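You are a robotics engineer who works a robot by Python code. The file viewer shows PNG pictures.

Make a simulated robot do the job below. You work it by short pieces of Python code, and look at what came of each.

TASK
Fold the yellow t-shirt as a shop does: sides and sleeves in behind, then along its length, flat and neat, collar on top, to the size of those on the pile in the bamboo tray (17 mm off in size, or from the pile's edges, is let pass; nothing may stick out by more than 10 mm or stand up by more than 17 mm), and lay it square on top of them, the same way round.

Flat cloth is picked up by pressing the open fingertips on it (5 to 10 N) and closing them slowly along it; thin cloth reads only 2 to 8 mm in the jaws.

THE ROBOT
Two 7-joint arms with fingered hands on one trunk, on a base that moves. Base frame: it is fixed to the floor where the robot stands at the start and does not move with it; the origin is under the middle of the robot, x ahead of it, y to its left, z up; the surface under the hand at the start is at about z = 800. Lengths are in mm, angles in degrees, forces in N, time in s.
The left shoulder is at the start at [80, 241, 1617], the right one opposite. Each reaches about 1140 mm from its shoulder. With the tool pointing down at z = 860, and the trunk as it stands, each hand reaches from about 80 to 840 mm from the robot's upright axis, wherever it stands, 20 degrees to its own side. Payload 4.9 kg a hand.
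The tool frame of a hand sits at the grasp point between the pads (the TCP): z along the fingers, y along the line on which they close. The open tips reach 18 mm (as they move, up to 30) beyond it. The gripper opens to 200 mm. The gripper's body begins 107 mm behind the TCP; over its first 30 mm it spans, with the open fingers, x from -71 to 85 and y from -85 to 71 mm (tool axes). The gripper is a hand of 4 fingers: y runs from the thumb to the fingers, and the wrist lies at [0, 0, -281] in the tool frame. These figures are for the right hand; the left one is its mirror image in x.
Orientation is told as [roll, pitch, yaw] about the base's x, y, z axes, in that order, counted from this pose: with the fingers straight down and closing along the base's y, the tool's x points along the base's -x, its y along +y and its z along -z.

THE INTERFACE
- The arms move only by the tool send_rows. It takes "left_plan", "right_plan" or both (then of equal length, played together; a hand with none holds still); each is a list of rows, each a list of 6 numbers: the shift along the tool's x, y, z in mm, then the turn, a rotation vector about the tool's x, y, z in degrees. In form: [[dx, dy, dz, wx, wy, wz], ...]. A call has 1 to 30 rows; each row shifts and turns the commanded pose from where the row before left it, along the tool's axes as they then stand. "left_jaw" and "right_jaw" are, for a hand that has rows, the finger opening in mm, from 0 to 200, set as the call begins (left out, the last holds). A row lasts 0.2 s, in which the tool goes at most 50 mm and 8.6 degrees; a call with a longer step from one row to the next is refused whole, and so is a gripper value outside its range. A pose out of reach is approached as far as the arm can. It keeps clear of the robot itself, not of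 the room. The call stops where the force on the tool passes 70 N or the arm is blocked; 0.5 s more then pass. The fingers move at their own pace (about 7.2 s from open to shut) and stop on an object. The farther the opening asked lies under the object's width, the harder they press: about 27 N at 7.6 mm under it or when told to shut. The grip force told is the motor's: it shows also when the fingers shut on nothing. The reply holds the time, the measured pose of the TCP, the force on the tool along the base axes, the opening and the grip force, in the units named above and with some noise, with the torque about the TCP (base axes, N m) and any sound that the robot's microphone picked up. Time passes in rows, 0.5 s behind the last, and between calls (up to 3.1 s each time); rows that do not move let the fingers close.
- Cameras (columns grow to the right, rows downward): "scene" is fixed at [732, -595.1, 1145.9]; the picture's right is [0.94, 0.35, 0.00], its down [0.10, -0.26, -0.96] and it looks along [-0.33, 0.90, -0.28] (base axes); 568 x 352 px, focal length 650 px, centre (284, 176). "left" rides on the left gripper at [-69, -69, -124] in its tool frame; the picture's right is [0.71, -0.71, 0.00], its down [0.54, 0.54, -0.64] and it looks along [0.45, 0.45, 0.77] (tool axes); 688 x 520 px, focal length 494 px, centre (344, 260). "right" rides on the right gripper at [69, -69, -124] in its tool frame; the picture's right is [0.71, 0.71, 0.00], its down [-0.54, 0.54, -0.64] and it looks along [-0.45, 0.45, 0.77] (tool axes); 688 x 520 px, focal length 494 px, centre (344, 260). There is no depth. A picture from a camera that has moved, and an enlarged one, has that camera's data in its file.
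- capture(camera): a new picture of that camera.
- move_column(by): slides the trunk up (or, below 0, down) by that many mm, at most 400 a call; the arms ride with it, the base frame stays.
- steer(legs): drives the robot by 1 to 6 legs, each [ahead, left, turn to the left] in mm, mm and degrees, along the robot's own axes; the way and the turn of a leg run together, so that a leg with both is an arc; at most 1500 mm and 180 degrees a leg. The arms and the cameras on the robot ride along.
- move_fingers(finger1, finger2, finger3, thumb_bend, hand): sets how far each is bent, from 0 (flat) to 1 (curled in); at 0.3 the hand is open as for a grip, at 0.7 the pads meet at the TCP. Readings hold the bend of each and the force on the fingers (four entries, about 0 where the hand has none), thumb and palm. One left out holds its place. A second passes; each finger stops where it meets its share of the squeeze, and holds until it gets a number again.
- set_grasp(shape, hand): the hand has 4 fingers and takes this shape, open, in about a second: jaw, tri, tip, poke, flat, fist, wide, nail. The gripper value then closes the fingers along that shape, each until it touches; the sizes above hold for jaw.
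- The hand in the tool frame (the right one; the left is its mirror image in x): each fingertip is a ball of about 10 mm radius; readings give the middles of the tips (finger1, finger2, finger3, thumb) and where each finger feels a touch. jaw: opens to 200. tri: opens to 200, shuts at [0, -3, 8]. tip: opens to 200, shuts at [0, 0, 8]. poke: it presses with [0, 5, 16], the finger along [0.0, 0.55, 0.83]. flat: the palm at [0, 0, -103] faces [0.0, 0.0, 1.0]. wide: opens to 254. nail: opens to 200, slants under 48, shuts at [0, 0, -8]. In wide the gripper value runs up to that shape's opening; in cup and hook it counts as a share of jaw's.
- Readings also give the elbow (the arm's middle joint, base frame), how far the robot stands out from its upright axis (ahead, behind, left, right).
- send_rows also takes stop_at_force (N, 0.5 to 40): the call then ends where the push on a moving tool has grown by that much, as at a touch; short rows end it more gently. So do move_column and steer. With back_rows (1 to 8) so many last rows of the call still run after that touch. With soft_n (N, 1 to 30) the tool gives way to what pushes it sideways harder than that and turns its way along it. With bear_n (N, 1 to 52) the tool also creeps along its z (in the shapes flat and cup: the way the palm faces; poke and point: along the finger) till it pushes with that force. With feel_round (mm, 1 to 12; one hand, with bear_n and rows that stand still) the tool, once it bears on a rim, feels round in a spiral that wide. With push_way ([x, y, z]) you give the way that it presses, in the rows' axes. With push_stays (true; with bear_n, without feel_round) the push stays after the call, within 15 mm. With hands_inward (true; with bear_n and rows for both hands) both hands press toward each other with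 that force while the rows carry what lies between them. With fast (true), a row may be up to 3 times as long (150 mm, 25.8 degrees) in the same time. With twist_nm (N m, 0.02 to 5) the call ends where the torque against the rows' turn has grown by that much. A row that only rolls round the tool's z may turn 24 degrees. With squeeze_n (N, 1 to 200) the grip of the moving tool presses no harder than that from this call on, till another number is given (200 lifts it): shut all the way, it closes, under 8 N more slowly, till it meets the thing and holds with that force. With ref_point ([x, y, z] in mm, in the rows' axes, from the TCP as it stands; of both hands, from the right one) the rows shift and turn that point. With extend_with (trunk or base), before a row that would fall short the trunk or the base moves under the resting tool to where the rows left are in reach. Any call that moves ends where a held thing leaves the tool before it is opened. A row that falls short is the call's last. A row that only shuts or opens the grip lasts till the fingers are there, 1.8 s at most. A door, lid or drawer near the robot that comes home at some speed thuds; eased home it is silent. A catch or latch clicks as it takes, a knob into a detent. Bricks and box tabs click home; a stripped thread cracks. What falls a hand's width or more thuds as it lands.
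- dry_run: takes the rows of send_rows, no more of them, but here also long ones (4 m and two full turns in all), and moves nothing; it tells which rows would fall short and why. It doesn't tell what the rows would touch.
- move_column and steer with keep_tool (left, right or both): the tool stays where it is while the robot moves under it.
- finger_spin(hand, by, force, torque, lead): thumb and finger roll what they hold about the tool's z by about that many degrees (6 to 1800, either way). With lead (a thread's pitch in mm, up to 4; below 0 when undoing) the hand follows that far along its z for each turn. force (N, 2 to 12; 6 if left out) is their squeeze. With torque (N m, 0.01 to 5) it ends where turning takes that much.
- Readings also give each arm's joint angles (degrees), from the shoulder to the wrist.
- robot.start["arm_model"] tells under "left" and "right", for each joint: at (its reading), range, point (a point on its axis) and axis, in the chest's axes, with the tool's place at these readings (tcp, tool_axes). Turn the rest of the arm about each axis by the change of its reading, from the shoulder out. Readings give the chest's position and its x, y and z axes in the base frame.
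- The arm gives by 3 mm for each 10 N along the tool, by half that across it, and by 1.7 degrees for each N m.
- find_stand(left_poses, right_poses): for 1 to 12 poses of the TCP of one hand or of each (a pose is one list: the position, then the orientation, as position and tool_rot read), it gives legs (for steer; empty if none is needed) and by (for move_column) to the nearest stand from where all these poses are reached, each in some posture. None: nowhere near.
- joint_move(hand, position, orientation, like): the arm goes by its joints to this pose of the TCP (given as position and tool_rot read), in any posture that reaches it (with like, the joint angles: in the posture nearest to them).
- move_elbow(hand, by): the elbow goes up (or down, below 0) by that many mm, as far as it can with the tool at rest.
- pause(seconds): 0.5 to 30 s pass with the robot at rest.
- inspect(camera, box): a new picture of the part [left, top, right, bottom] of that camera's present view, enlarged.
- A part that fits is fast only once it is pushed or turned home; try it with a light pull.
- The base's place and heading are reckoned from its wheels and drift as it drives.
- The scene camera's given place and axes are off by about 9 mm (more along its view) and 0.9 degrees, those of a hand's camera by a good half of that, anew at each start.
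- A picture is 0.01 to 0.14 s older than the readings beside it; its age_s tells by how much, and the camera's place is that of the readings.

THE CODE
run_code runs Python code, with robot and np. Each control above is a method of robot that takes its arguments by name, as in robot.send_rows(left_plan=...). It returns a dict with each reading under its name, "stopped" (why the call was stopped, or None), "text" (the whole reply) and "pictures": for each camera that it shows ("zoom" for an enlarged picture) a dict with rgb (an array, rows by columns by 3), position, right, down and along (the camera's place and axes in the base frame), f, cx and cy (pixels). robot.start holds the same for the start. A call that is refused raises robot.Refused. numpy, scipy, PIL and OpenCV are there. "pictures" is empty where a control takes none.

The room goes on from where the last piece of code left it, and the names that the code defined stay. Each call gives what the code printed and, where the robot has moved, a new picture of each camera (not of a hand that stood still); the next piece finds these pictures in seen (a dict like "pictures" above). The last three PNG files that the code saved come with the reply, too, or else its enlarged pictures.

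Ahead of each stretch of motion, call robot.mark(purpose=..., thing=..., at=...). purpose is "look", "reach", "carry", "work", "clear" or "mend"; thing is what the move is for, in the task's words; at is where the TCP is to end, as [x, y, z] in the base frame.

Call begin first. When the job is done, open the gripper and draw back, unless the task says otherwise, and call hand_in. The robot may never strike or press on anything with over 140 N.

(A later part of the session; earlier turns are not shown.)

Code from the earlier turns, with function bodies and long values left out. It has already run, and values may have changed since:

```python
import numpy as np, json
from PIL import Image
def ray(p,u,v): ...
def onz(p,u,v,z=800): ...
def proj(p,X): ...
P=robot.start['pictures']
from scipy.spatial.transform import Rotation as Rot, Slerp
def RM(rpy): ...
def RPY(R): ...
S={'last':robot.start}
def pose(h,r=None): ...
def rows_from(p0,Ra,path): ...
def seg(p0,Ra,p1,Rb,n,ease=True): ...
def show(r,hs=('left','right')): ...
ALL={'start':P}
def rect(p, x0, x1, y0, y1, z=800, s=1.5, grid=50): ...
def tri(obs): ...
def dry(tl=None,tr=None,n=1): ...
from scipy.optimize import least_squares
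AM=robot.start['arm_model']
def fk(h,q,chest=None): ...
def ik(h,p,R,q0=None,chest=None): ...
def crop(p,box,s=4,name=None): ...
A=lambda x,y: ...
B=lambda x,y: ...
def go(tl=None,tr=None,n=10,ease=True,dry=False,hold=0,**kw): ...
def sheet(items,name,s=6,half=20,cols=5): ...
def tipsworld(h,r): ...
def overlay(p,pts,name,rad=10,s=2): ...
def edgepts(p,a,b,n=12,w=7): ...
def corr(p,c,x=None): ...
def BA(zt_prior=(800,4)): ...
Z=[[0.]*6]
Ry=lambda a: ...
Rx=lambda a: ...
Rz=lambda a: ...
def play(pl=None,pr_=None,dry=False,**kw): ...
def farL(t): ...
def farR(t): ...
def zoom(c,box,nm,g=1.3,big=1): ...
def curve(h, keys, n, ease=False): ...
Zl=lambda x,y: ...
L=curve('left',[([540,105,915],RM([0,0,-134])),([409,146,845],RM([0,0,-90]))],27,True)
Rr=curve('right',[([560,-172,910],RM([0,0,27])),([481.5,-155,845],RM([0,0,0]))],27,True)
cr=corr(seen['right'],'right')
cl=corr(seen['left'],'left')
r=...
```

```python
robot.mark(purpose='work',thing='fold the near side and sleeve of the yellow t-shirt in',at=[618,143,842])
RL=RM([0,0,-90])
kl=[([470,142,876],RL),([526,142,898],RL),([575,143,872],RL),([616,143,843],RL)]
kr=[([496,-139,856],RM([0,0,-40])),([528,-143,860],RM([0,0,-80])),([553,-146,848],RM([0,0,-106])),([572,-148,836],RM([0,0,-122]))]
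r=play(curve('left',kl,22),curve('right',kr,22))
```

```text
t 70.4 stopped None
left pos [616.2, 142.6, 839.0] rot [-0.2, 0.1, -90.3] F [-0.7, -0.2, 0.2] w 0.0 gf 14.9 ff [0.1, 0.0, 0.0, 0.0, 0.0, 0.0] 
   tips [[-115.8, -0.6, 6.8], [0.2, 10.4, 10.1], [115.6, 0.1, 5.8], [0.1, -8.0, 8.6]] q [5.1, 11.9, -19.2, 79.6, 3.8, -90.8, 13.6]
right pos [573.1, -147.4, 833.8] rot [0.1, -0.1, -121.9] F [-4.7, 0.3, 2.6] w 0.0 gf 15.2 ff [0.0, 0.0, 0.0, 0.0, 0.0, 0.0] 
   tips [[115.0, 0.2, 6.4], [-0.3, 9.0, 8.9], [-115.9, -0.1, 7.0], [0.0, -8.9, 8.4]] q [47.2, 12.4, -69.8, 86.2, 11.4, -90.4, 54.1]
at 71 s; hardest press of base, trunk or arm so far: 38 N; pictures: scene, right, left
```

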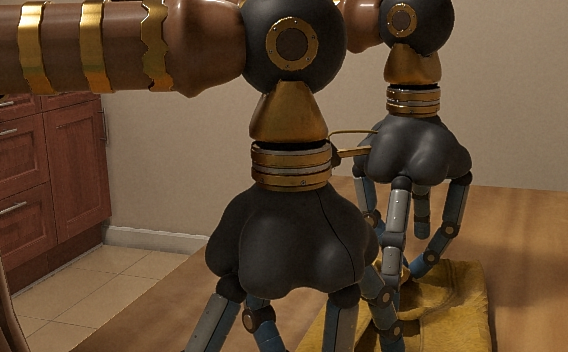

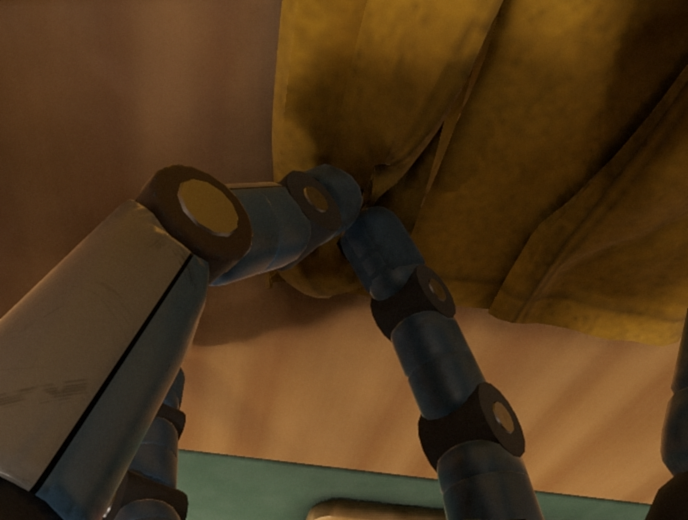

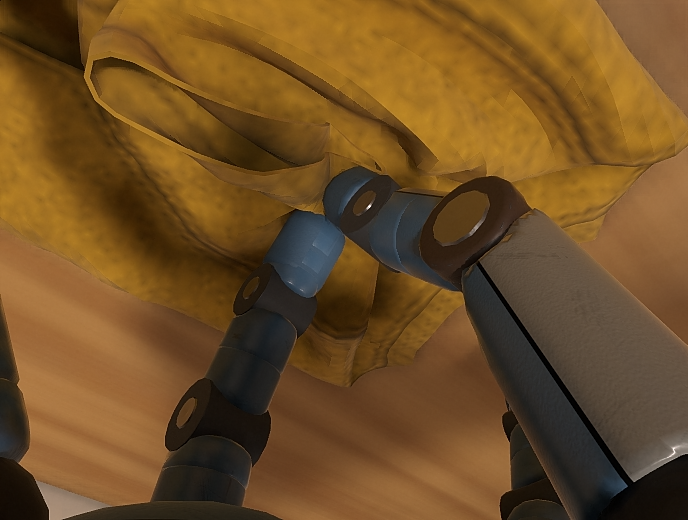

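```python
ALL['n1']=dict(seen)
cr=corr(seen['right'],'right');sc=corr(seen['scene'],'scene');cl=corr(seen['left'],'left')
rect(cl,480,760,-20,290,z=806,s=3.2,grid=20).save('a.png')
im=rect(cr,480,760,-230,-50,z=806,s=3.2,grid=20);Image.fromarray(np.clip(np.array(im)*1.7,0,255).astype('u1')).save('b.png')
for uv in [(481,263),(487,300),(490,350),(296,350),(322,310)]: print(uv,onz(sc,*uv,805).round(0))
for uv in [(281,0),(273,140),(272,285)]: print(uv,onz(cr,*uv,805).round(0))
for uv in [(597,0),(688,122),(350,386),(0,222),(200,318)]: print(uv,onz(cl,*uv,806).round(0))
```

```text
(481, 263) [698. 244. 805.]
(487, 300) [712. 134. 805.]
(490, 350) [721.  20. 805.]
(296, 350) [538. -43. 805.]
(322, 310) [537.  49. 805.]
(281, 0) [540. -92. 805.]
(273, 140) [ 543. -134.  805.]
(272, 285) [ 552. -201.  805.]
(597, 0) [519. 151. 806.]
(688, 122) [515. 208. 806.]
(350, 386) [699. 232. 806.]
(0, 222) [721.  60. 806.]
(200, 318) [711. 146. 806.]
at 71 s; hardest press of base, trunk or arm so far: 38 N; pictures: a.png, b.png
```

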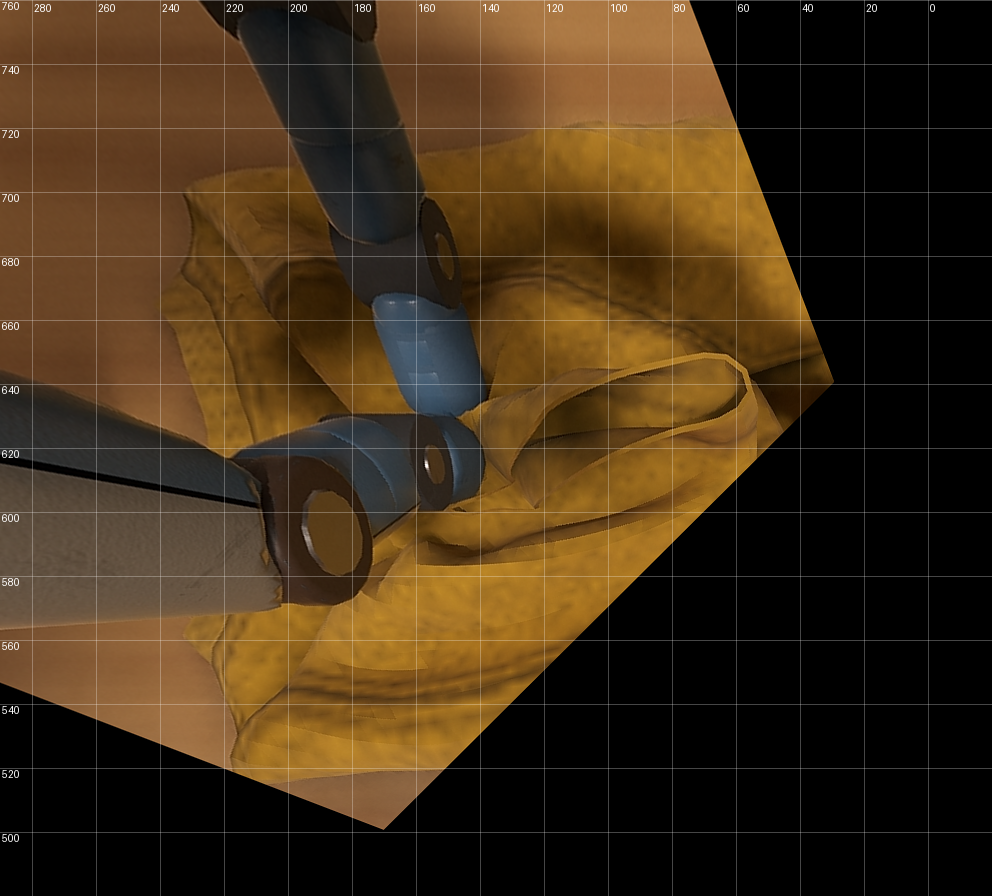

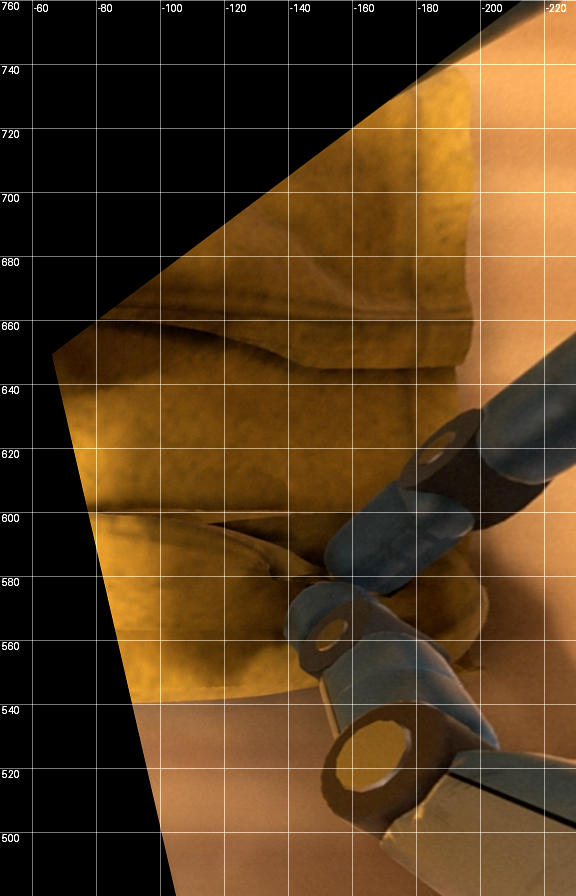

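```python
robot.mark(purpose='work',thing='fold the near side and sleeve of the yellow t-shirt in',at=[630,144,838])
pl,Rl=pose('left');pq,Rq=pose('right')
r=play(curve('left',[([630,144,838],RL)],3),curve('right',[([585,-147,833],Rq)],3))
robot.mark(purpose='clear',thing='near flap of the yellow t-shirt',at=[640,140,868])
pl,Rl=pose('left');pq,Rq=pose('right')
L=[(pl,Rl)]*2+curve('left',[([645,144,839],RL),([660,144,850],RL),([650,138,872],RM([0,0,-110]))],9)
Rr=[(pq,Rq)]*2+curve('right',[([597,-156,834],Rq),([605,-160,848],Rq),([585,-140,866],RM([0,0,-102]))],9)
r=play(L,Rr,left_jaw=36,right_jaw=20)
```

```text
t 71.5 stopped None
left pos [629.9, 143.7, 838.3] rot [-0.2, 0.0, -90.2] F [-0.3, -1.5, 0.5] w 0.0 gf 15.2 ff [0.1, 0.0, 0.0, 0.0, 0.1, 0.1] 
   tips [[-115.8, -0.6, 6.8], [0.2, 10.4, 10.1], [115.6, 0.1, 5.8], [0.1, -8.0, 8.6]] q [4.8, 13.8, -19.1, 77.1, 4.4, -90.1, 13.6]
right pos [584.8, -146.8, 832.7] rot [0.2, -0.1, -121.8] F [-2.9, 0.9, 0.6] w 0.0 gf 14.5 ff [0.0, 0.1, 0.0, 0.1, 0.0, 0.0] 
   tips [[115.0, 0.2, 6.4], [-0.3, 9.0, 8.9], [-115.9, -0.1, 7.0], [0.0, -8.9, 8.4]] q [44.3, 14.7, -68.8, 84.2, 13.4, -89.4, 55.5]
t 75.1 stopped None
left pos [650.2, 138.1, 872.0] rot [0.3, -0.2, -110.0] F [-1.5, 0.7, -0.2] w 37.0 gf 0.0 ff [0.0, 0.0, 0.0, 0.0, 0.0, 0.1] 
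   tips [[-144.2, -1.3, -11.1], [0.0, 27.6, 7.7], [145.5, 0.9, -12.5], [-0.7, -27.6, 7.8]] q [6.2, 16.3, -21.6, 78.8, 6.1, -93.5, -4.9]
right pos [585.4, -140.5, 865.7] rot [0.2, 0.0, -102.3] F [-2.1, -1.3, -1.7] w 19.5 gf 0.0 ff [0.1, 0.0, 0.0, 0.0, 0.0, 0.1] 
   tips [[141.8, 0.4, -10.7], [-0.4, 18.9, 8.8], [-145.5, 0.4, -12.8], [0.3, -19.9, 7.9]] q [47.9, 17.8, -75.4, 88.9, 17.0, -93.1, 40.1]
at 75 s; hardest press of base, trunk or arm so far: 38 N; pictures: scene, right, left
```

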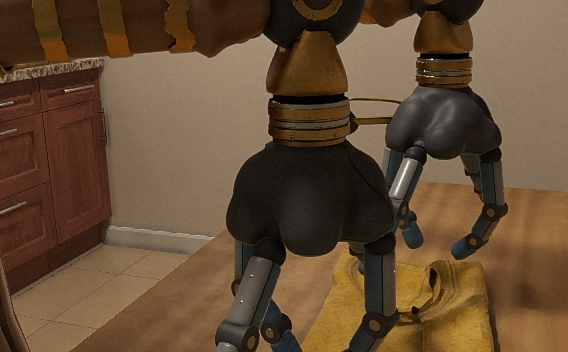

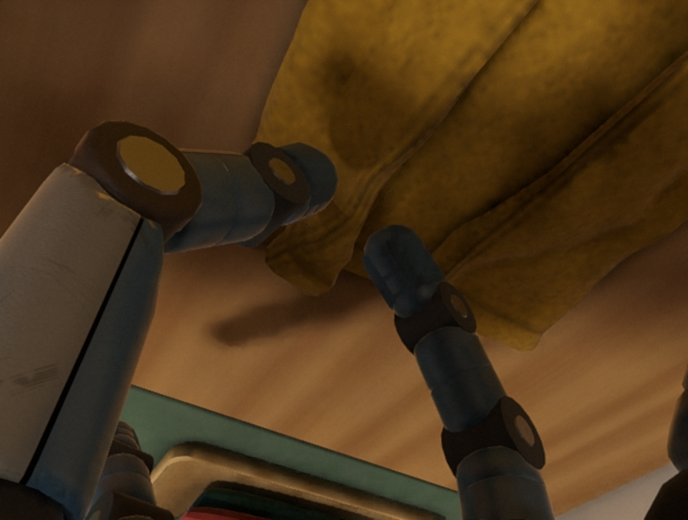

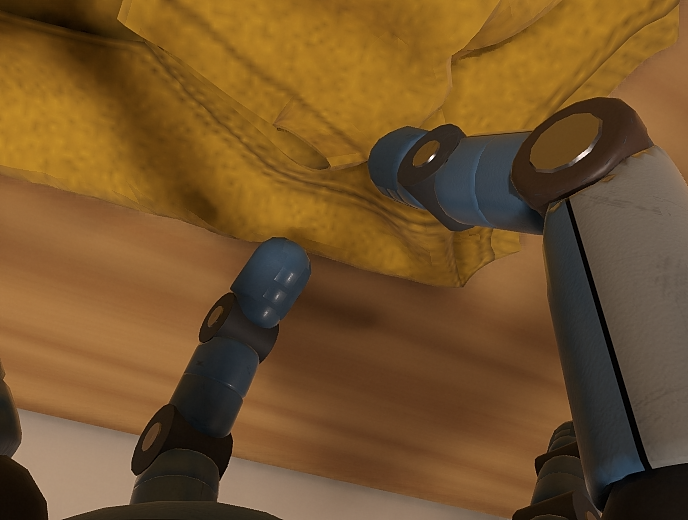

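```python
ALL['n2']=dict(seen)
cr=corr(seen['right'],'right');sc=corr(seen['scene'],'scene');cl=corr(seen['left'],'left')
im=rect(cr,480,780,-240,-20,z=807,s=3.2,grid=20);Image.fromarray(np.clip(np.array(im)*1.8,0,255).astype('u1')).save('a.png')
zoom('scene',[300,230,510,352],'b.png',1.4,big=1.8)
rect(sc,480,780,-60,290,z=807,s=3,grid=20).save('c.png')
```

```text
at 75 s; hardest press of base, trunk or arm so far: 38 N; pictures: a.png, b.png, c.png
```

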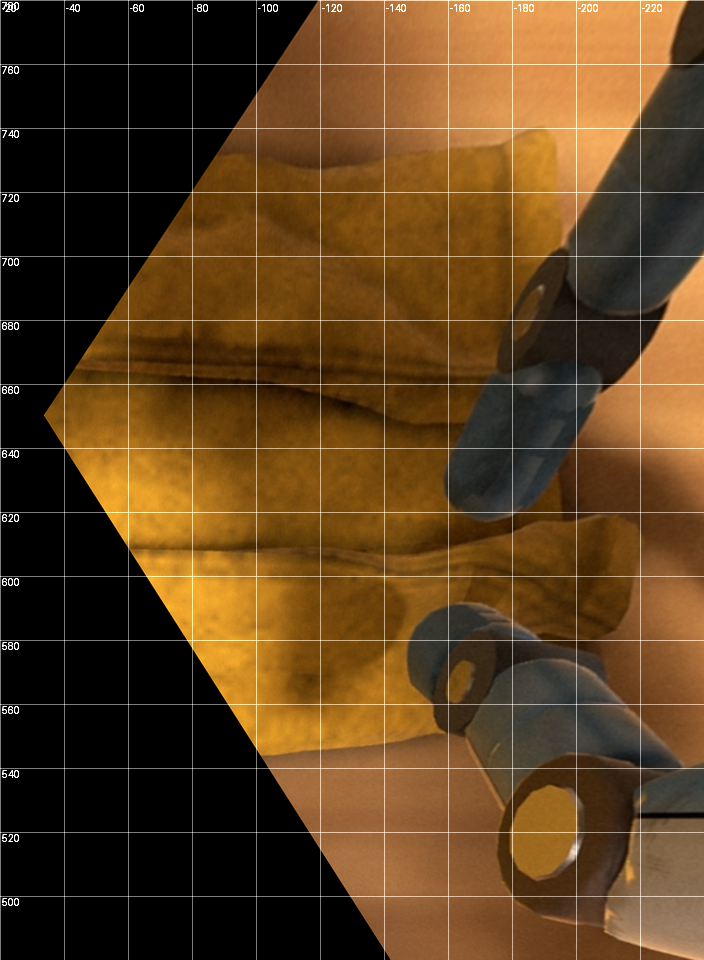

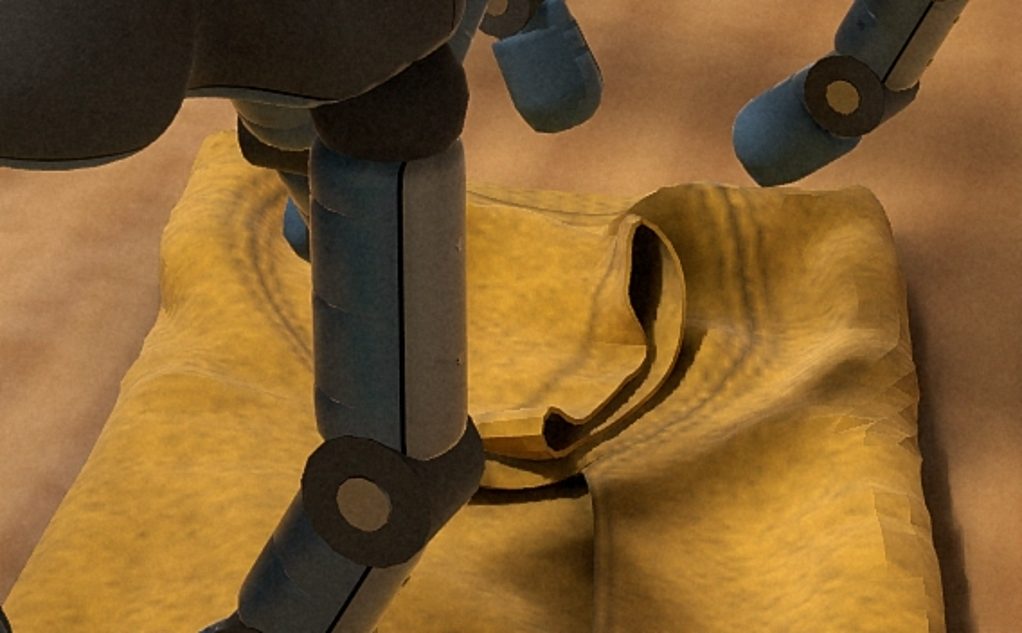

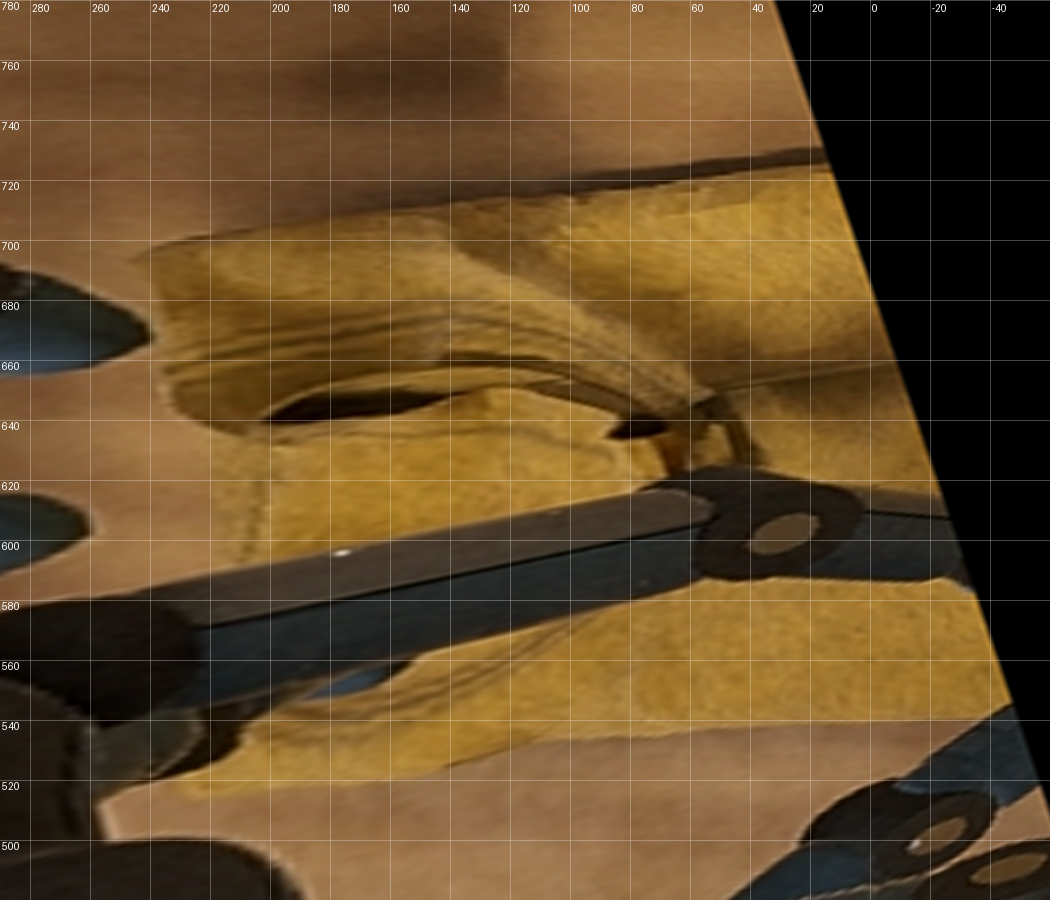

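```python
def intool(p,h,r,u,v,ax,val):
    o,d=ray(p,u,v);pp,R=pose(h,r);o=R.T@(o-pp);d=R.T@d;return (o+d*(val-o[ax])/d[ax]).round(0)
r=S['last'];cl=corr(ALL['n2']['left'],'left')
print('thumb w37',intool(cl,'left',r,566,142,0,-9),intool(cl,'left',r,427,152,0,-9))
print('f2 w37',intool(cl,'left',r,152,438,0,-9),intool(cl,'left',r,215,320,0,-9))
sc=corr(ALL['n2']['scene'],'scene')
pp,R=pose('right');
overlay(sc,[pp+R@np.array(t) for t in [(0,0,-107),(55,0,-115),(-55,0,-115),(0,55,-115),(0,-55,-115),(0,0,-165),(0,0,-211),(0,0,-281),(69,-69,-124)]]+tipsworld('right',r),'a.png',rad=5)
sc2=corr(ALL['s1']['scene'],'scene')
rs1={'left_position':[632.2,115.2,826.7],'left_tool_rot':[0.2,0,-169.7]}
for uv in [(294,264),(307,250),(333,228),(362,195)]: print('spare',intool(sc2,'left',rs1,*uv,1,0))
cr1=corr(ALL['r1']['right'],'right')
for uv in [(688,287),(625,447),(613,482),(602,455),(420,457),(160,472)]: print(uv,onz(cr1,*uv,798).round(0))
crop(ALL['r1']['right'],[150,400,688,520],2,'b.png')
```

```text
thumb w37 [ -9. -68. -41.] [ -9. -41.  -8.]
f2 w37 [ -9.  74. -41.] [-9. 53. -5.]
spare [-145.    0.  -12.]
spare [-129.    0.  -31.]
spare [-98.   0. -60.]
spare [ -65.    0. -101.]
(688, 287) [ 498. -361.  798.]
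(625, 447) [ 307. -364.  798.]
(613, 482) [ 244. -367.  798.]
(602, 455) [ 296. -347.  798.]
(420, 457) [ 310. -189.  798.]
(160, 472) [310.  55. 798.]
at 75 s; hardest press of base, trunk or arm so far: 38 N; pictures: a.png, b.png
```

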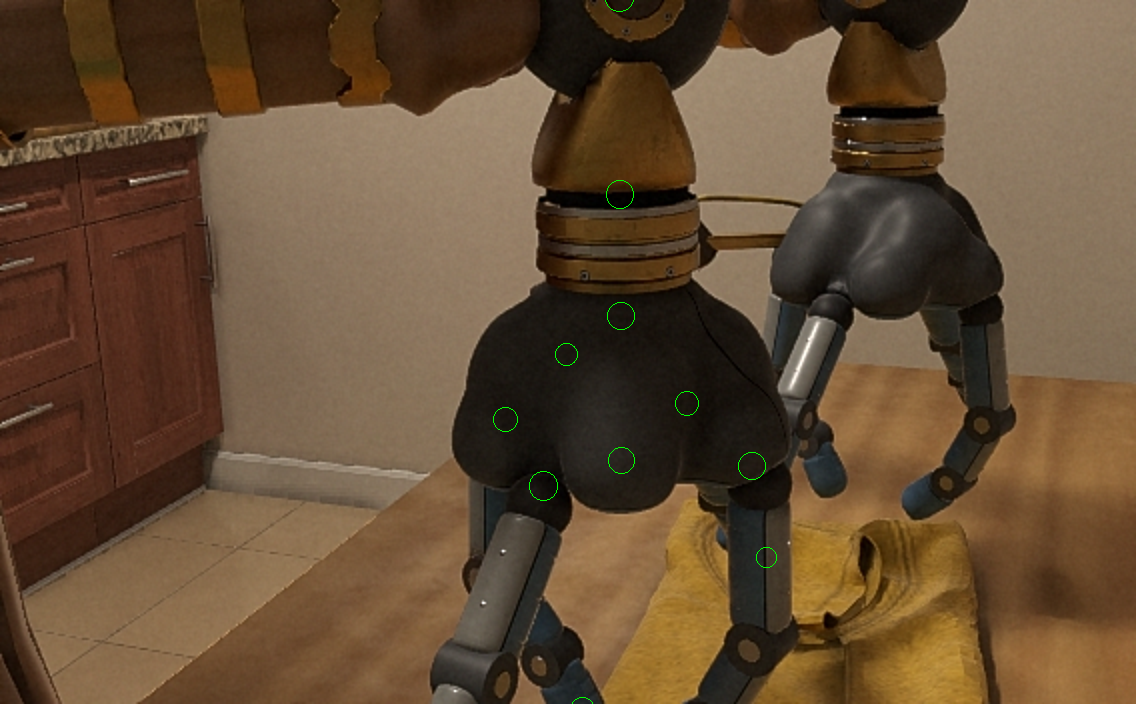

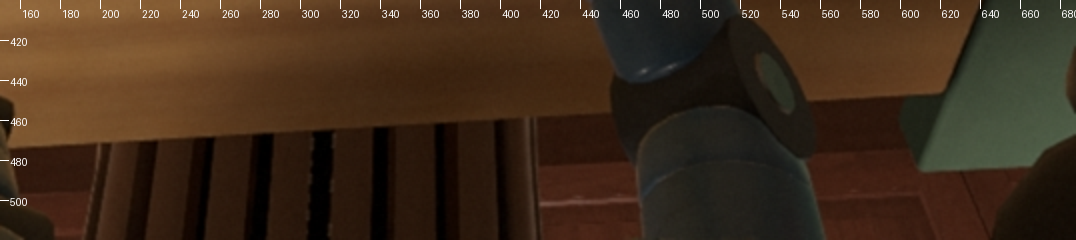

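```python
c=corr(ALL['h2']['left'],'left')
for uv in [(605,3),(686,3),(686,60),(650,75),(686,140)]: print(uv,[onz(c,*uv,z).round(0).tolist() for z in (0,150,300)])
c=corr(P['left'],'left')
for uv in [(655,186),(668,192),(645,215),(625,207),(640,260)]: print(uv,[onz(c,*uv,z).round(0).tolist() for z in (0,150,300,500)])
c=corr(P['scene'],'scene')
for uv in [(2,275),(28,348),(60,350)]: print('sc',uv,[onz(c,*uv,z).round(0).tolist() for z in (0,300,600,800)])
c=corr(ALL['o1']['right'],'right')
for uv in [(600,505),(680,420)]: print('o1',uv,[onz(c,*uv,z).round(0).tolist() for z in (0,300,600,800)])
FT={10:[(55,-103),(56,-39),(27,-8),(10,8)],28:[(55,-103),(70,-41),(46,-7),(28,8)],60:[(55,-103),(82,-45),(73,-9),(60,8)],110:[(55,-103),(92,-52),(108,-14),(110,8)],146:[(57,-103),(98,-60),(129,-31),(146,-12)]}
def finger(r):
    ks=sorted(FT);a=np.array([FT[k] for k in ks],float)
    return np.array([[np.interp(r,ks,a[:,j,i]) for i in range(2)] for j in range(4)])
def hand_spheres(h,p,R,rs):
    m=-1 if h=='left' else 1;out=[]
    for d,r in zip([(m,0),(0,1),(-m,0),(0,-1)],rs):
        J=finger(r);J3=np.c_[J[:,0]*d[0],J[:,0]*d[1],J[:,1]]
        for j in range(3):
            for s in np.linspace(0,1,7): out.append(np.r_[J3[j]*(1-s)+J3[j+1]*s,14 if (s==0 and j>0) else 11])
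    for a in np.arange(0,360,22.5): out.append([47*np.cos(np.radians(a)),47*np.sin(np.radians(a)),-125,22])
    out+=[[0,0,-190,32],[0,0,-230,32],[0,0,-281,38],[69*m,-69,-124,27]]
    o=np.array(out,float);return np.c_[np.array(p)+o[:,:3]@R.T,o[:,3]]
def gap(a,b): return (np.linalg.norm(a[:,None,:3]-b[None,:,:3],axis=2)-a[:,None,3]-b[None,:,3]).min()
print('sep yaw tilt | standard open, standard shut(115), custom r45 open, custom shut')
for sep in (150,164):
  for yaw in (0,10,15,20,25,30,35):
    for tilt in (0,7):
        res=[]
        for rin,rout,rp in ((146,146,30),(120,120,10),(45,146,30),(45,146,10)):
            a=hand_spheres('left',[sep/2,0,0],Ry(tilt)@RM([0,0,yaw]),[rout,rp,rin,rp]);b=hand_spheres('right',[-sep/2,0,0],Ry(-tilt)@RM([0,0,yaw]),[rout,rp,rin,rp])
            res.append(round(gap(a,b)))
        print(sep,yaw,tilt,res)
```

```text
(605, 3) [[159.0, 562.0, 0.0], [187.0, 488.0, 150.0], [215.0, 413.0, 300.0]]
(686, 3) [[56.0, 665.0, 0.0], [100.0, 574.0, 150.0], [144.0, 483.0, 300.0]]
(686, 60) [[94.0, 767.0, 0.0], [132.0, 660.0, 150.0], [170.0, 554.0, 300.0]]
(650, 75) [[156.0, 746.0, 0.0], [184.0, 643.0, 150.0], [212.0, 540.0, 300.0]]
(686, 140) [[159.0, 937.0, 0.0], [187.0, 805.0, 150.0], [215.0, 672.0, 300.0]]
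(655, 186) [[-453.0, 196.0, 0.0], [-309.0, 209.0, 150.0], [-166.0, 222.0, 300.0], [25.0, 239.0, 500.0]]
(668, 192) [[-497.0, 179.0, 0.0], [-348.0, 194.0, 150.0], [-199.0, 209.0, 300.0], [-1.0, 229.0, 500.0]]
(645, 215) [[-528.0, 256.0, 0.0], [-375.0, 261.0, 150.0], [-222.0, 266.0, 300.0], [-18.0, 273.0, 500.0]]
(625, 207) [[-461.0, 284.0, 0.0], [-317.0, 286.0, 150.0], [-173.0, 287.0, 300.0], [20.0, 289.0, 500.0]]
(640, 260) [[-682.0, 339.0, 0.0], [-509.0, 333.0, 150.0], [-336.0, 327.0, 300.0], [-105.0, 319.0, 500.0]]
sc (2, 275) [[-1326.0, 1428.0, 0.0], [-788.0, 900.0, 300.0], [-251.0, 371.0, 600.0], [107.0, 19.0, 800.0]]
sc (28, 348) [[-789.0, 969.0, 0.0], [-392.0, 560.0, 300.0], [5.0, 152.0, 600.0], [270.0, -120.0, 800.0]]
sc (60, 350) [[-675.0, 993.0, 0.0], [-308.0, 578.0, 300.0], [59.0, 164.0, 600.0], [304.0, -113.0, 800.0]]
o1 (600, 505) [[-916.0, 1893.0, 0.0], [-471.0, 1283.0, 300.0], [-27.0, 673.0, 600.0], [270.0, 266.0, 800.0]]
o1 (680, 420) [[-858.0, 1165.0, 0.0], [-429.0, 759.0, 300.0], [-1.0, 353.0, 600.0], [285.0, 82.0, 800.0]]
sep yaw tilt | standard open, standard shut(115), custom r45 open, custom shut
150 0 0 [-17, -21, -25, -25]
150 0 7 [-21, -16, -19, -19]
150 10 0 [-4, 4, -1, -1]
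150 10 7 [5, 5, 1, 1]
150 15 0 [-15, 4, 12, 12]
150 15 7 [-4, 4, 14, 14]
150 20 0 [-19, 4, 12, 12]
150 20 7 [-16, 8, 27, 27]
150 25 0 [-18, 3, 12, 12]
150 25 7 [-18, 5, 39, 39]
150 30 0 [-17, 4, 14, 14]
150 30 7 [-15, 6, 36, 40]
150 35 0 [-9, 9, 14, 14]
150 35 7 [-7, 12, 32, 39]
164 0 0 [-17, -20, -17, -17]
164 0 7 [-21, -19, -5, -5]
164 10 0 [0, 6, 2, 2]
164 10 7 [8, 5, 9, 9]
164 15 0 [-11, 18, 15, 15]
164 15 7 [1, 18, 20, 20]
164 20 0 [-13, 17, 26, 26]
164 20 7 [-8, 21, 33, 33]
164 25 0 [-8, 14, 26, 26]
164 25 7 [-9, 18, 46, 46]
164 30 0 [-8, 15, 28, 28]
164 30 7 [-3, 20, 49, 54]
164 35 0 [-2, 20, 28, 28]
164 35 7 [4, 24, 45, 52]
at 75 s; hardest press of base, trunk or arm so far: 38 N; pictures: none, as the robot has not moved
```

```python
def pair(c,yaw,sep=164,rel=-12,tilt=5,lean=0):
    Q=Rz(yaw);u=Q@np.array([1.,0,0]);c=np.array(c,float)
    return (c+u*sep/2,Q@Rx(lean)@Ry(tilt)@RM([0,0,rel])),(c-u*sep/2,Q@Rx(lean)@Ry(-tilt)@RM([0,0,rel]))
def emu(seq,b=(0,0),th=0,dz=0,pre=None):
    Q=Rz(-th);L=[];Rr=[]
    for a,c in seq:
        f=lambda t:(Q@(t[0]-np.array([b[0],b[1],dz])),Q@t[1])
        L.append(f(a));Rr.append(f(c))
    t=robot.dry_run(left_plan=rows_from(*pose('left'),L),right_plan=rows_from(*pose('right'),Rr))['text']
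    print((b,th,dz),'\n'.join(x for x in t.split('\n') if 'fingertips' not in x))
hem=np.array([644,-162,0]);v5=Rz(5)@np.array([0,1.,0])
seq=[pair(hem+[0,0,900],5,sep=330),pair(hem+[0,0,860],5,sep=200),pair(hem+[0,0,821],5)]+[pair(hem+v5*s+[0,0,z],5) for s,z in ((60,900),(120,960),(185,1005),(240,965),(300,905),(355,850))]
for th,dz in ((0,-160),(0,-100),(-25,-100),(-25,-40),(-45,-100),(-45,-40)): emu(seq,(0,0),th,dz)
```

```text
((0, 0), 0, -160) left hand would fall short: row 1 (row 1: the arm is stretched; short by 28.0 mm and 8.0 degrees; another posture of the arm reaches the last pose; with extend_with the robot looks for a place from which the rows are in reach)
((0, 0), 0, -100) left hand would fall short: row 1, 2, 3 (row 1: the arm is stretched; short by 56.0 mm and 17.0 degrees; another posture of the arm reaches the last pose; with extend_with the robot looks for a place from which the rows are in reach)
((0, 0), -25, -100) every row is in reach
((0, 0), -25, -40) every row is in reach
((0, 0), -45, -100) every row is in reach
((0, 0), -45, -40) every row is in reach
at 75 s; hardest press of base, trunk or arm so far: 38 N; pictures: scene
```

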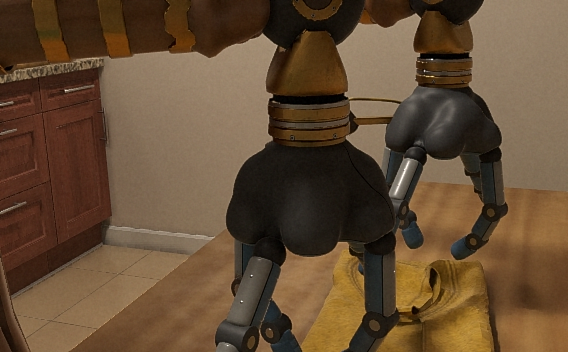

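```python
emu([pair([644,-60,900],5,sep=330),pair([644,-60,900],5,sep=100,rel=0,tilt=0)],(0,0),-25,-60)
col=np.array([612,195,0])
seq2=[pair(col+[0,-100,900],5,sep=330),pair(col+[0,0,860],5,sep=200),pair(col+[0,0,822],5)]+[pair(col+v5*s+[0,0,z],5) for s,z in ((-60,900),(-120,960),(-170,1020),(-200,1060),(-350,1065))]
for th,dz in ((-30,-40),(-30,0),(-45,-40),(-45,-80)): emu(seq2,(0,0),th,dz)
print()
seq3=[pair([650,-200,1060],0,sep=330),pair([700,-300,1060],0),pair([733,-410,1050],0),pair([733,-480,990],0),pair([733,-540,930],0),pair([733,-600,870],0)]
for b,th,dz in (((-20,-190),-45,-100),((-20,-190),-45,-180),((-20,-190),-45,-240),((0,-160),-50,-180),((0,-160),-50,-240),((-50,-250),-40,-200)): emu(seq3,b,th,dz)
```

```text
((0, 0), -25, -60) every row is in reach
((0, 0), -30, -40) every row is in reach
((0, 0), -30, 0) every row is in reach
((0, 0), -45, -40) every row is in reach
((0, 0), -45, -80) every row is in reach

((-20, -190), -45, -100) left hand would fall short: row 6 (row 6: the arm is stretched; short by 30.0 mm and 0.0 degrees; the last pose is in reach with the trunk moved by -100.0 mm; with extend_with the robot looks for a place from which the rows are in reach)
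((-20, -190), -45, -180) every row is in reach
((-20, -190), -45, -240) every row is in reach
((0, -160), -50, -180) every row is in reach
((0, -160), -50, -240) every row is in reach
((-50, -250), -40, -200) every row is in reach
at 75 s; hardest press of base, trunk or arm so far: 38 N; pictures: scene
```

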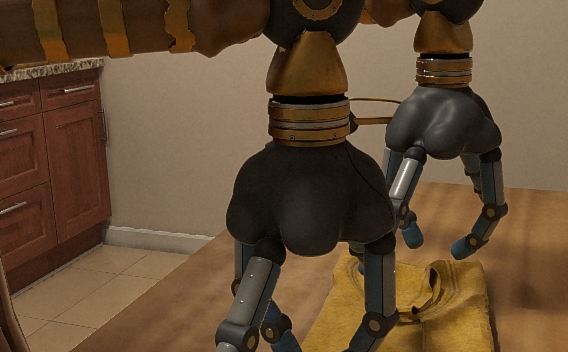

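```python
def fkw(h,q,b,th,cz):
    a,R,pts=fk(h,q,[6,0,cz]);Q=Rz(th);o=np.array([b[0],b[1],0]);return Q@a+o,Q@R,pts@Q.T+o
def ikw(h,p,R,b,th,cz,q0):
    Q=Rz(-th);return ik(h,Q@(np.array(p)-[b[0],b[1],0]),Q@R,q0,[6,0,cz])
def arm_spheres(pts):
    o=[np.r_[pts[1]*(1-s)+pts[3]*s,52] for s in np.linspace(0,1,10)]+[np.r_[pts[3]*(1-s)+pts[5]*s,45-12*s] for s in np.linspace(0,1,16)]
    return np.array(o)
def clear_seq(seq,b,th,cz,ql=None,qr=None,j3=None):
    ql=np.array(S['last']['left_joint angles'] if ql is None else ql,float);qr=np.array(S['last']['right_joint angles'] if qr is None else qr,float)
    for a,c in seq:
        if j3 is not None: ql[2]=j3
        ql,e1=ikw('left',*a,b,th,cz,ql);qr,e2=ikw('right',*c,b,th,cz,qr)
        pl=fkw('left',ql,b,th,cz)[2];pq=fkw('right',qr,b,th,cz)[2]
        HL=hand_spheres('left',*a,[130,10,130,10]);HR=hand_spheres('right',*c,[130,10,130,10]);AL=arm_spheres(pl);AR=arm_spheres(pq)
        print(((a[0]+c[0])/2).round(0),'Larm-R',round(gap(AL,np.r_[HR,AR])),'Rarm-Lhand',round(gap(AR,HL)),ql,e1,qr,e2,'elb',pl[3].round(0))
sq=seq[2:]+seq2[2:]
for j3 in (-20,-60):
    print(j3);clear_seq(sq,(0,0),-45,1527,j3=j3)
clear_seq(seq3[1:],(-20,-190),-45,1400,j3=-60)
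```

```text
-20
[ 644. -162.  821.] Larm-R 26 Rarm-Lhand 146 [ 11.  17.   9.  77.  -0. -98. 108.] 0.0 [-15.  45. -80.  62.  44. -73. -50.] 0.0 elb [ 372.   23. 1112.]
[ 639. -102.  900.] Larm-R 27 Rarm-Lhand 141 [  28.   14.   -6.   92.    4. -111.  107.] 0.0 [-16.  48. -79.  72.  44. -82. -42.] 0.0 elb [ 368.   65. 1104.]
[634. -42. 960.] Larm-R 65 Rarm-Lhand 142 [  79.   24.  -64.  102.   26. -115.  121.] 0.0 [-21.  51. -77.  77.  46. -88. -36.] 0.0 elb [ 413.  193. 1127.]
[ 628.   22. 1005.] Larm-R 73 Rarm-Lhand 143 [  94.   34.  -79.  109.   41. -115.  128.] 0.0 [-28.  54. -74.  78.  48. -92. -30.] 0.0 elb [ 427.  280. 1161.]
[623.  77. 965.] Larm-R 45 Rarm-Lhand 142 [ 103.   27.  -78.  107.   31. -115.  114.] 0.0 [-35.  53. -74.  70.  47. -87. -28.] 0.0 elb [ 374.  270. 1133.]
[618. 137. 905.] Larm-R -43 Rarm-Lhand 144 [  90.    9.  -46.  102.    8. -114.   86.] 0.0 [-46.  53. -73.  57.  47. -79. -28.] 0.0 elb [ 318.  161. 1090.]
[613. 192. 850.] Larm-R -58 Rarm-Lhand 145 [  82.    7.  -29.   96.    3. -107.   76.] 0.0 [-60.  54. -70.  36.  50. -69. -31.] 0.0 elb [ 312.  151. 1088.]
[612. 195. 822.] Larm-R -62 Rarm-Lhand 143 [  78.    6.  -24.   92.    2. -103.   75.] 0.0 [-66.  55. -68.  25.  52. -63. -35.] 0.0 elb [ 308.  145. 1087.]
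[617. 135. 900.] Larm-R -56 Rarm-Lhand 140 [  71.    7.  -25.  102.    3. -113.   83.] 0.0 [-46.  53. -73.  56.  47. -78. -28.] 0.0 elb [ 318.  137. 1088.]
[622.  75. 960.] Larm-R 34 Rarm-Lhand 145 [ 102.   25.  -77.  107.   30. -115.  113.] 0.0 [-35.  53. -75.  70.  47. -86. -28.] 0.0 elb [ 369.  257. 1126.]
[ 627.   26. 1020.] Larm-R 83 Rarm-Lhand 142 [  95.   37.  -80.  110.   44. -115.  130.] 0.0 [-28.  55. -74.  79.  49. -93. -29.] 0.0 elb [ 436.  297. 1175.]
[ 629.   -4. 1060.] Larm-R 95 Rarm-Lhand 141 [  90.   43.  -80.  112.   52. -115.  139.] 0.0 [-24.  56. -73.  83.  51. -97. -30.] 0.0 elb [ 476.  304. 1205.]
[ 643. -154. 1065.] Larm-R 114 Rarm-Lhand 144 [  65.   43.  -68.  101.   48. -115.  147.] 0.0 [ -9.  56. -75.  88.  52. -97. -41.] 0.0 elb [ 538.  185. 1212.]
-60
[ 644. -162.  821.] Larm-R 86 Rarm-Lhand 146 [  44.   85. -147.   88.   76.  -32. -172.] 51.0 [-15.  45. -80.  62.  44. -73. -50.] 0.0 elb [ 669.   84. 1455.]
[ 639. -102.  900.] Larm-R 84 Rarm-Lhand 141 [  51.   94. -147.  101.   76.  -33. -172.] 46.2 [-16.  48. -79.  72.  44. -82. -42.] 0.0 elb [ 675.  138. 1525.]
[634. -42. 960.] Larm-R 78 Rarm-Lhand 142 [  57.  102. -147.  111.   74.  -32. -172.] 47.9 [-21.  51. -77.  77.  46. -88. -36.] 0.0 elb [ 666.  185. 1587.]
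[ 628.   22. 1005.] Larm-R 77 Rarm-Lhand 143 [  65.  108. -147.  118.   71.  -32. -172.] 54.3 [-28.  54. -74.  78.  48. -92. -30.] 0.0 elb [ 644.  242. 1633.]
[623.  77. 965.] Larm-R 75 Rarm-Lhand 142 [  72.  103. -147.  117.   63.  -35. -172.] 60.1 [-35.  53. -74.  70.  47. -87. -28.] 0.0 elb [ 632.  295. 1595.]
[618. 137. 905.] Larm-R 60 Rarm-Lhand 144 [  80.   94. -147.  114.   53.  -40. -172.] 75.1 [-46.  53. -73.  57.  47. -79. -28.] 0.0 elb [ 607.  353. 1524.]
[613. 192. 850.] Larm-R 55 Rarm-Lhand 145 [  86.   87. -147.  110.   45.  -44. -172.] 97.0 [-60.  54. -70.  36.  50. -69. -31.] 0.0 elb [ 577.  389. 1470.]
[612. 195. 822.] Larm-R 58 Rarm-Lhand 143 [  87.   84. -147.  107.   44.  -44. -172.] 101.9 [-66.  55. -68.  25.  52. -63. -35.] 0.0 elb [ 570.  392. 1446.]
[617. 135. 900.] Larm-R 62 Rarm-Lhand 140 [  80.   94. -147.  114.   53.  -40. -172.] 74.8 [-46.  53. -73.  56.  47. -78. -28.] 0.0 elb [ 607.  353. 1524.]
[622.  75. 960.] Larm-R 71 Rarm-Lhand 145 [  72.  102. -147.  117.   63.  -35. -172.] 59.6 [-35.  53. -75.  70.  47. -86. -28.] 0.0 elb [ 633.  296. 1587.]
[ 627.   26. 1020.] Larm-R 72 Rarm-Lhand 142 [  65.  110. -147.  120.   72.  -31. -172.] 55.3 [-28.  55. -74.  79.  49. -93. -29.] 0.0 elb [ 640.  241. 1649.]
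[ 629.   -4. 1060.] Larm-R 70 Rarm-Lhand 141 [  61.  116. -147.  122.   77.  -29. -172.] 57.1 [-24.  56. -73.  83.  51. -97. -30.] 0.0 elb [ 633.  208. 1693.]
[ 643. -154. 1065.] Larm-R 74 Rarm-Lhand 144 [  47.  113. -143.  112.   90.  -33. -172.] 58.5 [ -9.  56. -75.  88.  52. -97. -41.] 0.0 elb [ 651.  104. 1673.]
[ 700. -300. 1060.] Larm-R 102 Rarm-Lhand 141 [  66.   61.  -67.   95.   66. -115.  142.] 0.0 [ -23.   68.  -65.   73.   57. -102.  -37.] 0.0 elb [ 593.   31. 1199.]
[ 733. -410. 1050.] Larm-R 103 Rarm-Lhand 143 [  50.   64.  -64.   78.   63. -110.  141.] 0.0 [-17.  69. -65.  67.  57. -99. -48.] 0.0 elb [ 619.  -78. 1222.]
[ 733. -480.  990.] Larm-R 99 Rarm-Lhand 142 [  41.   63.  -64.   67.   59. -103.  140.] 0.0 [-12.  66. -66.  64.  56. -94. -55.] 0.0 elb [ 610. -142. 1215.]
[ 733. -540.  930.] Larm-R 98 Rarm-Lhand 142 [ 32.  63. -63.  53.  56. -96. 137.] 0.0 [-10.  63. -68.  58.  54. -88. -62.] 0.0 elb [ 596. -204. 1216.]
[ 733. -600.  870.] Larm-R 77 Rarm-Lhand 140 [ 15.  67. -59.  23.  57. -83. 127.] 0.0 [-10.  62. -68.  47.  54. -81. -71.] 0.0 elb [ 553. -317. 1247.]
at 75 s; hardest press of base, trunk or arm so far: 38 N; pictures: none, as the robot has not moved
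```

```python
def ike(h,p,R,b,th,cz,q0,ez):
    Q=Rz(-th);p=Q@(np.array(p)-[b[0],b[1],0]);R=Q@R;rg=np.array(AM[h]['range']);ch=[6,0,cz];q0=np.array(q0,float)
    def f(q):
        a,bb,pts=fk(h,q,ch);return np.r_[a-p,Rot.from_matrix(bb@R.T).as_rotvec(degrees=True)*5,(pts[3][2]-ez)*0.05,(q-q0)*0.005]
    s=least_squares(f,np.clip(q0,rg[:,0]+1,rg[:,1]-1),bounds=(rg[:,0],rg[:,1]));return s.x.round(0),round(np.linalg.norm(s.fun[:6]),1)
key=[seq[2],seq[5],seq[8],seq2[2],seq2[6]]
for th,cz in ((-20,1490),(-30,1520),(-45,1520)):
  for ez in (1150,1200,1260):
    print(th,cz,ez)
    for a,c in key:
        ql,e1=ike('left',*a,(0,0),th,cz,[60,40,-70,90,40,-100,100],ez);qr,e2=ikw('right',*c,(0,0),th,cz,[0,45,-75,70,45,-85,-45])
        pl=fkw('left',ql,(0,0),th,cz)[2];pq=fkw('right',qr,(0,0),th,cz)[2]
        HR=hand_spheres('right',*c,[130,10,130,10])
        print('   ',((a[0]+c[0])/2).round(0),round(gap(arm_spheres(pl),np.r_[HR,arm_spheres(pq)])),ql,e1,pl[3].round(0),qr,e2)
```

```text
-20 1490 1150
    [ 644. -162.  821.] 77 [  9.  36. -39.  58.  26. -92. 126.] 0.0 [ 437.  118. 1149.] [ 27.  37. -88.  88.  34. -86. -42.] 0.0
    [ 628.   22. 1005.] 85 [  47.   40.  -64.   97.   43. -115.  131.] 0.0 [ 444.  302. 1160.] [   1.   45.  -73.   98.   41. -105.  -21.] 0.0
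    [613. 192. 850.] 44 [ 74.  40. -88.  90.  43. -95. 117.] 0.0 [ 362.  408. 1149.] [-26.  46. -72.  67.  39. -84. -16.] 0.0
    [612. 195. 822.] 44 [ 74.  40. -90.  87.  44. -92. 117.] 0.0 [ 361.  407. 1148.] [-28.  45. -72.  62.  39. -80. -17.] 0.0
    [ 629.   -4. 1060.] 97 [  45.   48.  -67.   98.   53. -115.  140.] 0.2 [ 485.  309. 1204.] [   3.   48.  -71.  103.   45. -110.  -21.] 0.0
-20 1490 1200
    [ 644. -162.  821.] 106 [ 20.  48. -73.  58.  51. -83. 138.] 0.0 [ 499.  159. 1201.] [ 27.  37. -88.  88.  34. -86. -42.] 0.0
    [ 628.   22. 1005.] 99 [  51.   48.  -75.   97.   53. -108.  138.] 0.0 [ 470.  339. 1200.] [   1.   45.  -73.   98.   41. -105.  -21.] 0.0
    [613. 192. 850.] 71 [ 74.  50. -98.  90.  54. -87. 124.] 0.0 [ 391.  449. 1199.] [-26.  46. -72.  67.  39. -84. -16.] 0.0
    [612. 195. 822.] 66 [  73.   50. -101.   87.   54.  -83.  124.] 0.0 [ 394.  444. 1197.] [-28.  45. -72.  62.  39. -80. -17.] 0.0
    [ 629.   -4. 1060.] 97 [  45.   48.  -67.   98.   53. -115.  140.] 0.0 [ 485.  309. 1204.] [   3.   48.  -71.  103.   45. -110.  -21.] 0.0
-20 1490 1260
    [ 644. -162.  821.] 121 [ 22.  59. -96.  58.  71. -72. 144.] 0.0 [ 540.  171. 1258.] [ 27.  37. -88.  88.  34. -86. -42.] 0.0
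    [ 628.   22. 1005.] 109 [ 53.  59. -87.  97.  64. -98. 144.] 0.0 [ 503.  374. 1263.] [   1.   45.  -73.   98.   41. -105.  -21.] 0.0
    [613. 192. 850.] 94 [  71.   61. -108.   90.   64.  -78.  130.] 0.0 [ 431.  473. 1263.] [-26.  46. -72.  67.  39. -84. -16.] 0.0
    [612. 195. 822.] 91 [  69.   61. -111.   87.   64.  -73.  130.] 0.0 [ 439.  463. 1261.] [-28.  45. -72.  62.  39. -80. -17.] 0.0
    [ 629.   -4. 1060.] 119 [  49.   58.  -78.   98.   64. -106.  146.] 0.0 [ 513.  350. 1262.] [   3.   48.  -71.  103.   45. -110.  -21.] 0.0
-30 1520 1150
    [ 644. -162.  821.] 77 [ 25.  30. -43.  65.  24. -92. 126.] 0.0 [ 437.  118. 1149.] [  9.  39. -83.  76.  36. -80. -46.] 0.0
    [ 628.   22. 1005.] 80 [  65.   35.  -69.  101.   39. -115.  129.] 0.0 [ 433.  291. 1163.] [-11.  48. -73.  89.  43. -98. -25.] 0.0
    [613. 192. 850.] 30 [ 93.  34. -89.  92.  37. -96. 111.] 0.0 [ 341.  373. 1150.] [-40.  49. -71.  53.  43. -76. -21.] 0.0
    [612. 195. 822.] 30 [ 93.  34. -91.  88.  37. -92. 110.] 0.0 [ 341.  372. 1149.] [-43.  49. -71.  47.  44. -72. -23.] 0.0
    [ 629.   -4. 1060.] 95 [  62.   44.  -72.  104.   50. -115.  139.] 0.2 [ 483.  304. 1208.] [  -8.   50.  -72.   94.   46. -104.  -25.] 0.0
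-30 1520 1200
    [ 644. -162.  821.] 107 [ 37.  43. -77.  65.  47. -83. 139.] 0.0 [ 505.  166. 1201.] [  9.  39. -83.  76.  36. -80. -46.] 0.0
    [ 628.   22. 1005.] 101 [  69.   43.  -79.  101.   49. -109.  136.] 0.0 [ 458.  332. 1199.] [-11.  48. -73.  89.  43. -98. -25.] 0.0
    [613. 192. 850.] 55 [  91.   45. -100.   92.   48.  -88.  120.] 0.0 [ 377.  421. 1199.] [-40.  49. -71.  53.  43. -76. -21.] 0.0
    [612. 195. 822.] 60 [  91.   45. -102.   88.   48.  -84.  119.] 0.0 [ 376.  420. 1198.] [-43.  49. -71.  47.  44. -72. -23.] 0.0
    [ 629.   -4. 1060.] 95 [  62.   44.  -72.  104.   50. -115.  139.] 0.0 [ 483.  304. 1208.] [  -8.   50.  -72.   94.   46. -104.  -25.] 0.0
-30 1520 1260
    [ 644. -162.  821.] 125 [ 38.  55. -97.  65.  65. -72. 146.] 0.0 [ 556.  178. 1261.] [  9.  39. -83.  76.  36. -80. -46.] 0.0
    [ 628.   22. 1005.] 112 [ 70.  54. -90. 101.  59. -99. 143.] 0.0 [ 494.  369. 1258.] [-11.  48. -73.  89.  43. -98. -25.] 0.0
    [613. 192. 850.] 81 [  88.   56. -110.   92.   58.  -78.  127.] 0.0 [ 416.  455. 1259.] [-40.  49. -71.  53.  43. -76. -21.] 0.0
    [612. 195. 822.] 84 [  86.   56. -112.   88.   59.  -74.  127.] 0.0 [ 425.  447. 1258.] [-43.  49. -71.  47.  44. -72. -23.] 0.0
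    [ 629.   -4. 1060.] 112 [  65.   54.  -82.  104.   60. -106.  146.] 0.0 [ 513.  344. 1263.] [  -8.   50.  -72.   94.   46. -104.  -25.] 0.0
-45 1520 1150
    [ 644. -162.  821.] 103 [ 64.  33. -74.  78.  35. -91. 134.] 0.0 [ 480.  158. 1152.] [-14.  45. -78.  63.  42. -74. -51.] 0.0
    [ 628.   22. 1005.] 79 [  94.   36.  -80.  109.   42. -115.  129.] 0.0 [ 435.  289. 1163.] [-28.  53. -72.  78.  47. -93. -30.] 0.0
    [613. 192. 850.] -50 [ 107.   10.  -59.   97.    9. -107.   82.] 0.1 [ 306.  183. 1084.] [-59.  54. -70.  38.  49. -70. -31.] 0.0
    [612. 195. 822.] -63 [ 107.   10.  -59.   93.    8. -103.   81.] 0.1 [ 306.  183. 1084.] [-64.  55. -68.  28.  51. -65. -34.] 0.0
    [ 629.   -4. 1060.] 93 [  89.   44.  -80.  112.   53. -115.  140.] 0.2 [ 483.  303. 1204.] [-24.  56. -71.  84.  49. -98. -30.] 0.0
-45 1520 1200
    [ 644. -162.  821.] 112 [ 66.  44. -92.  78.  50. -82. 144.] 0.0 [ 531.  185. 1198.] [-14.  45. -78.  63.  42. -74. -51.] 0.0
    [ 628.   22. 1005.] 99 [  96.   44.  -87.  109.   50. -109.  135.] 0.0 [ 456.  330. 1200.] [-28.  53. -72.  78.  47. -93. -30.] 0.0
    [613. 192. 850.] -50 [ 107.   10.  -59.   97.    9. -107.   82.] 0.2 [ 306.  183. 1084.] [-59.  54. -70.  38.  49. -70. -31.] 0.0
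    [612. 195. 822.] -63 [ 107.   10.  -59.   93.    8. -103.   81.] 0.2 [ 306.  183. 1084.] [-64.  55. -68.  28.  51. -65. -34.] 0.0
    [ 629.   -4. 1060.] 99 [  89.   45.  -80.  112.   53. -115.  140.] 0.0 [ 487.  307. 1209.] [-24.  56. -71.  84.  49. -98. -30.] 0.0
-45 1520 1260
    [ 644. -162.  821.] 130 [  64.   56. -106.   78.   63.  -72.  151.] 0.0 [ 585.  194. 1262.] [-14.  45. -78.  63.  42. -74. -51.] 0.0
    [ 628.   22. 1005.] 108 [ 95.  55. -96. 109.  60. -99. 142.] 0.0 [ 493.  366. 1260.] [-28.  53. -72.  78.  47. -93. -30.] 0.0
    [613. 192. 850.] -50 [ 107.   10.  -59.   97.    9. -107.   82.] 0.3 [ 306.  183. 1084.] [-59.  54. -70.  38.  49. -70. -31.] 0.0
    [612. 195. 822.] -63 [ 107.   10.  -59.   93.    8. -103.   81.] 0.2 [ 306.  183. 1084.] [-64.  55. -68.  28.  51. -65. -34.] 0.0
    [ 629.   -4. 1060.] 115 [  91.   54.  -88.  112.   61. -106.  146.] 0.0 [ 509.  345. 1259.] [-24.  56. -71.  84.  49. -98. -30.] 0.0
at 75 s; hardest press of base, trunk or arm so far: 38 N; pictures: none, as the robot has not moved
```

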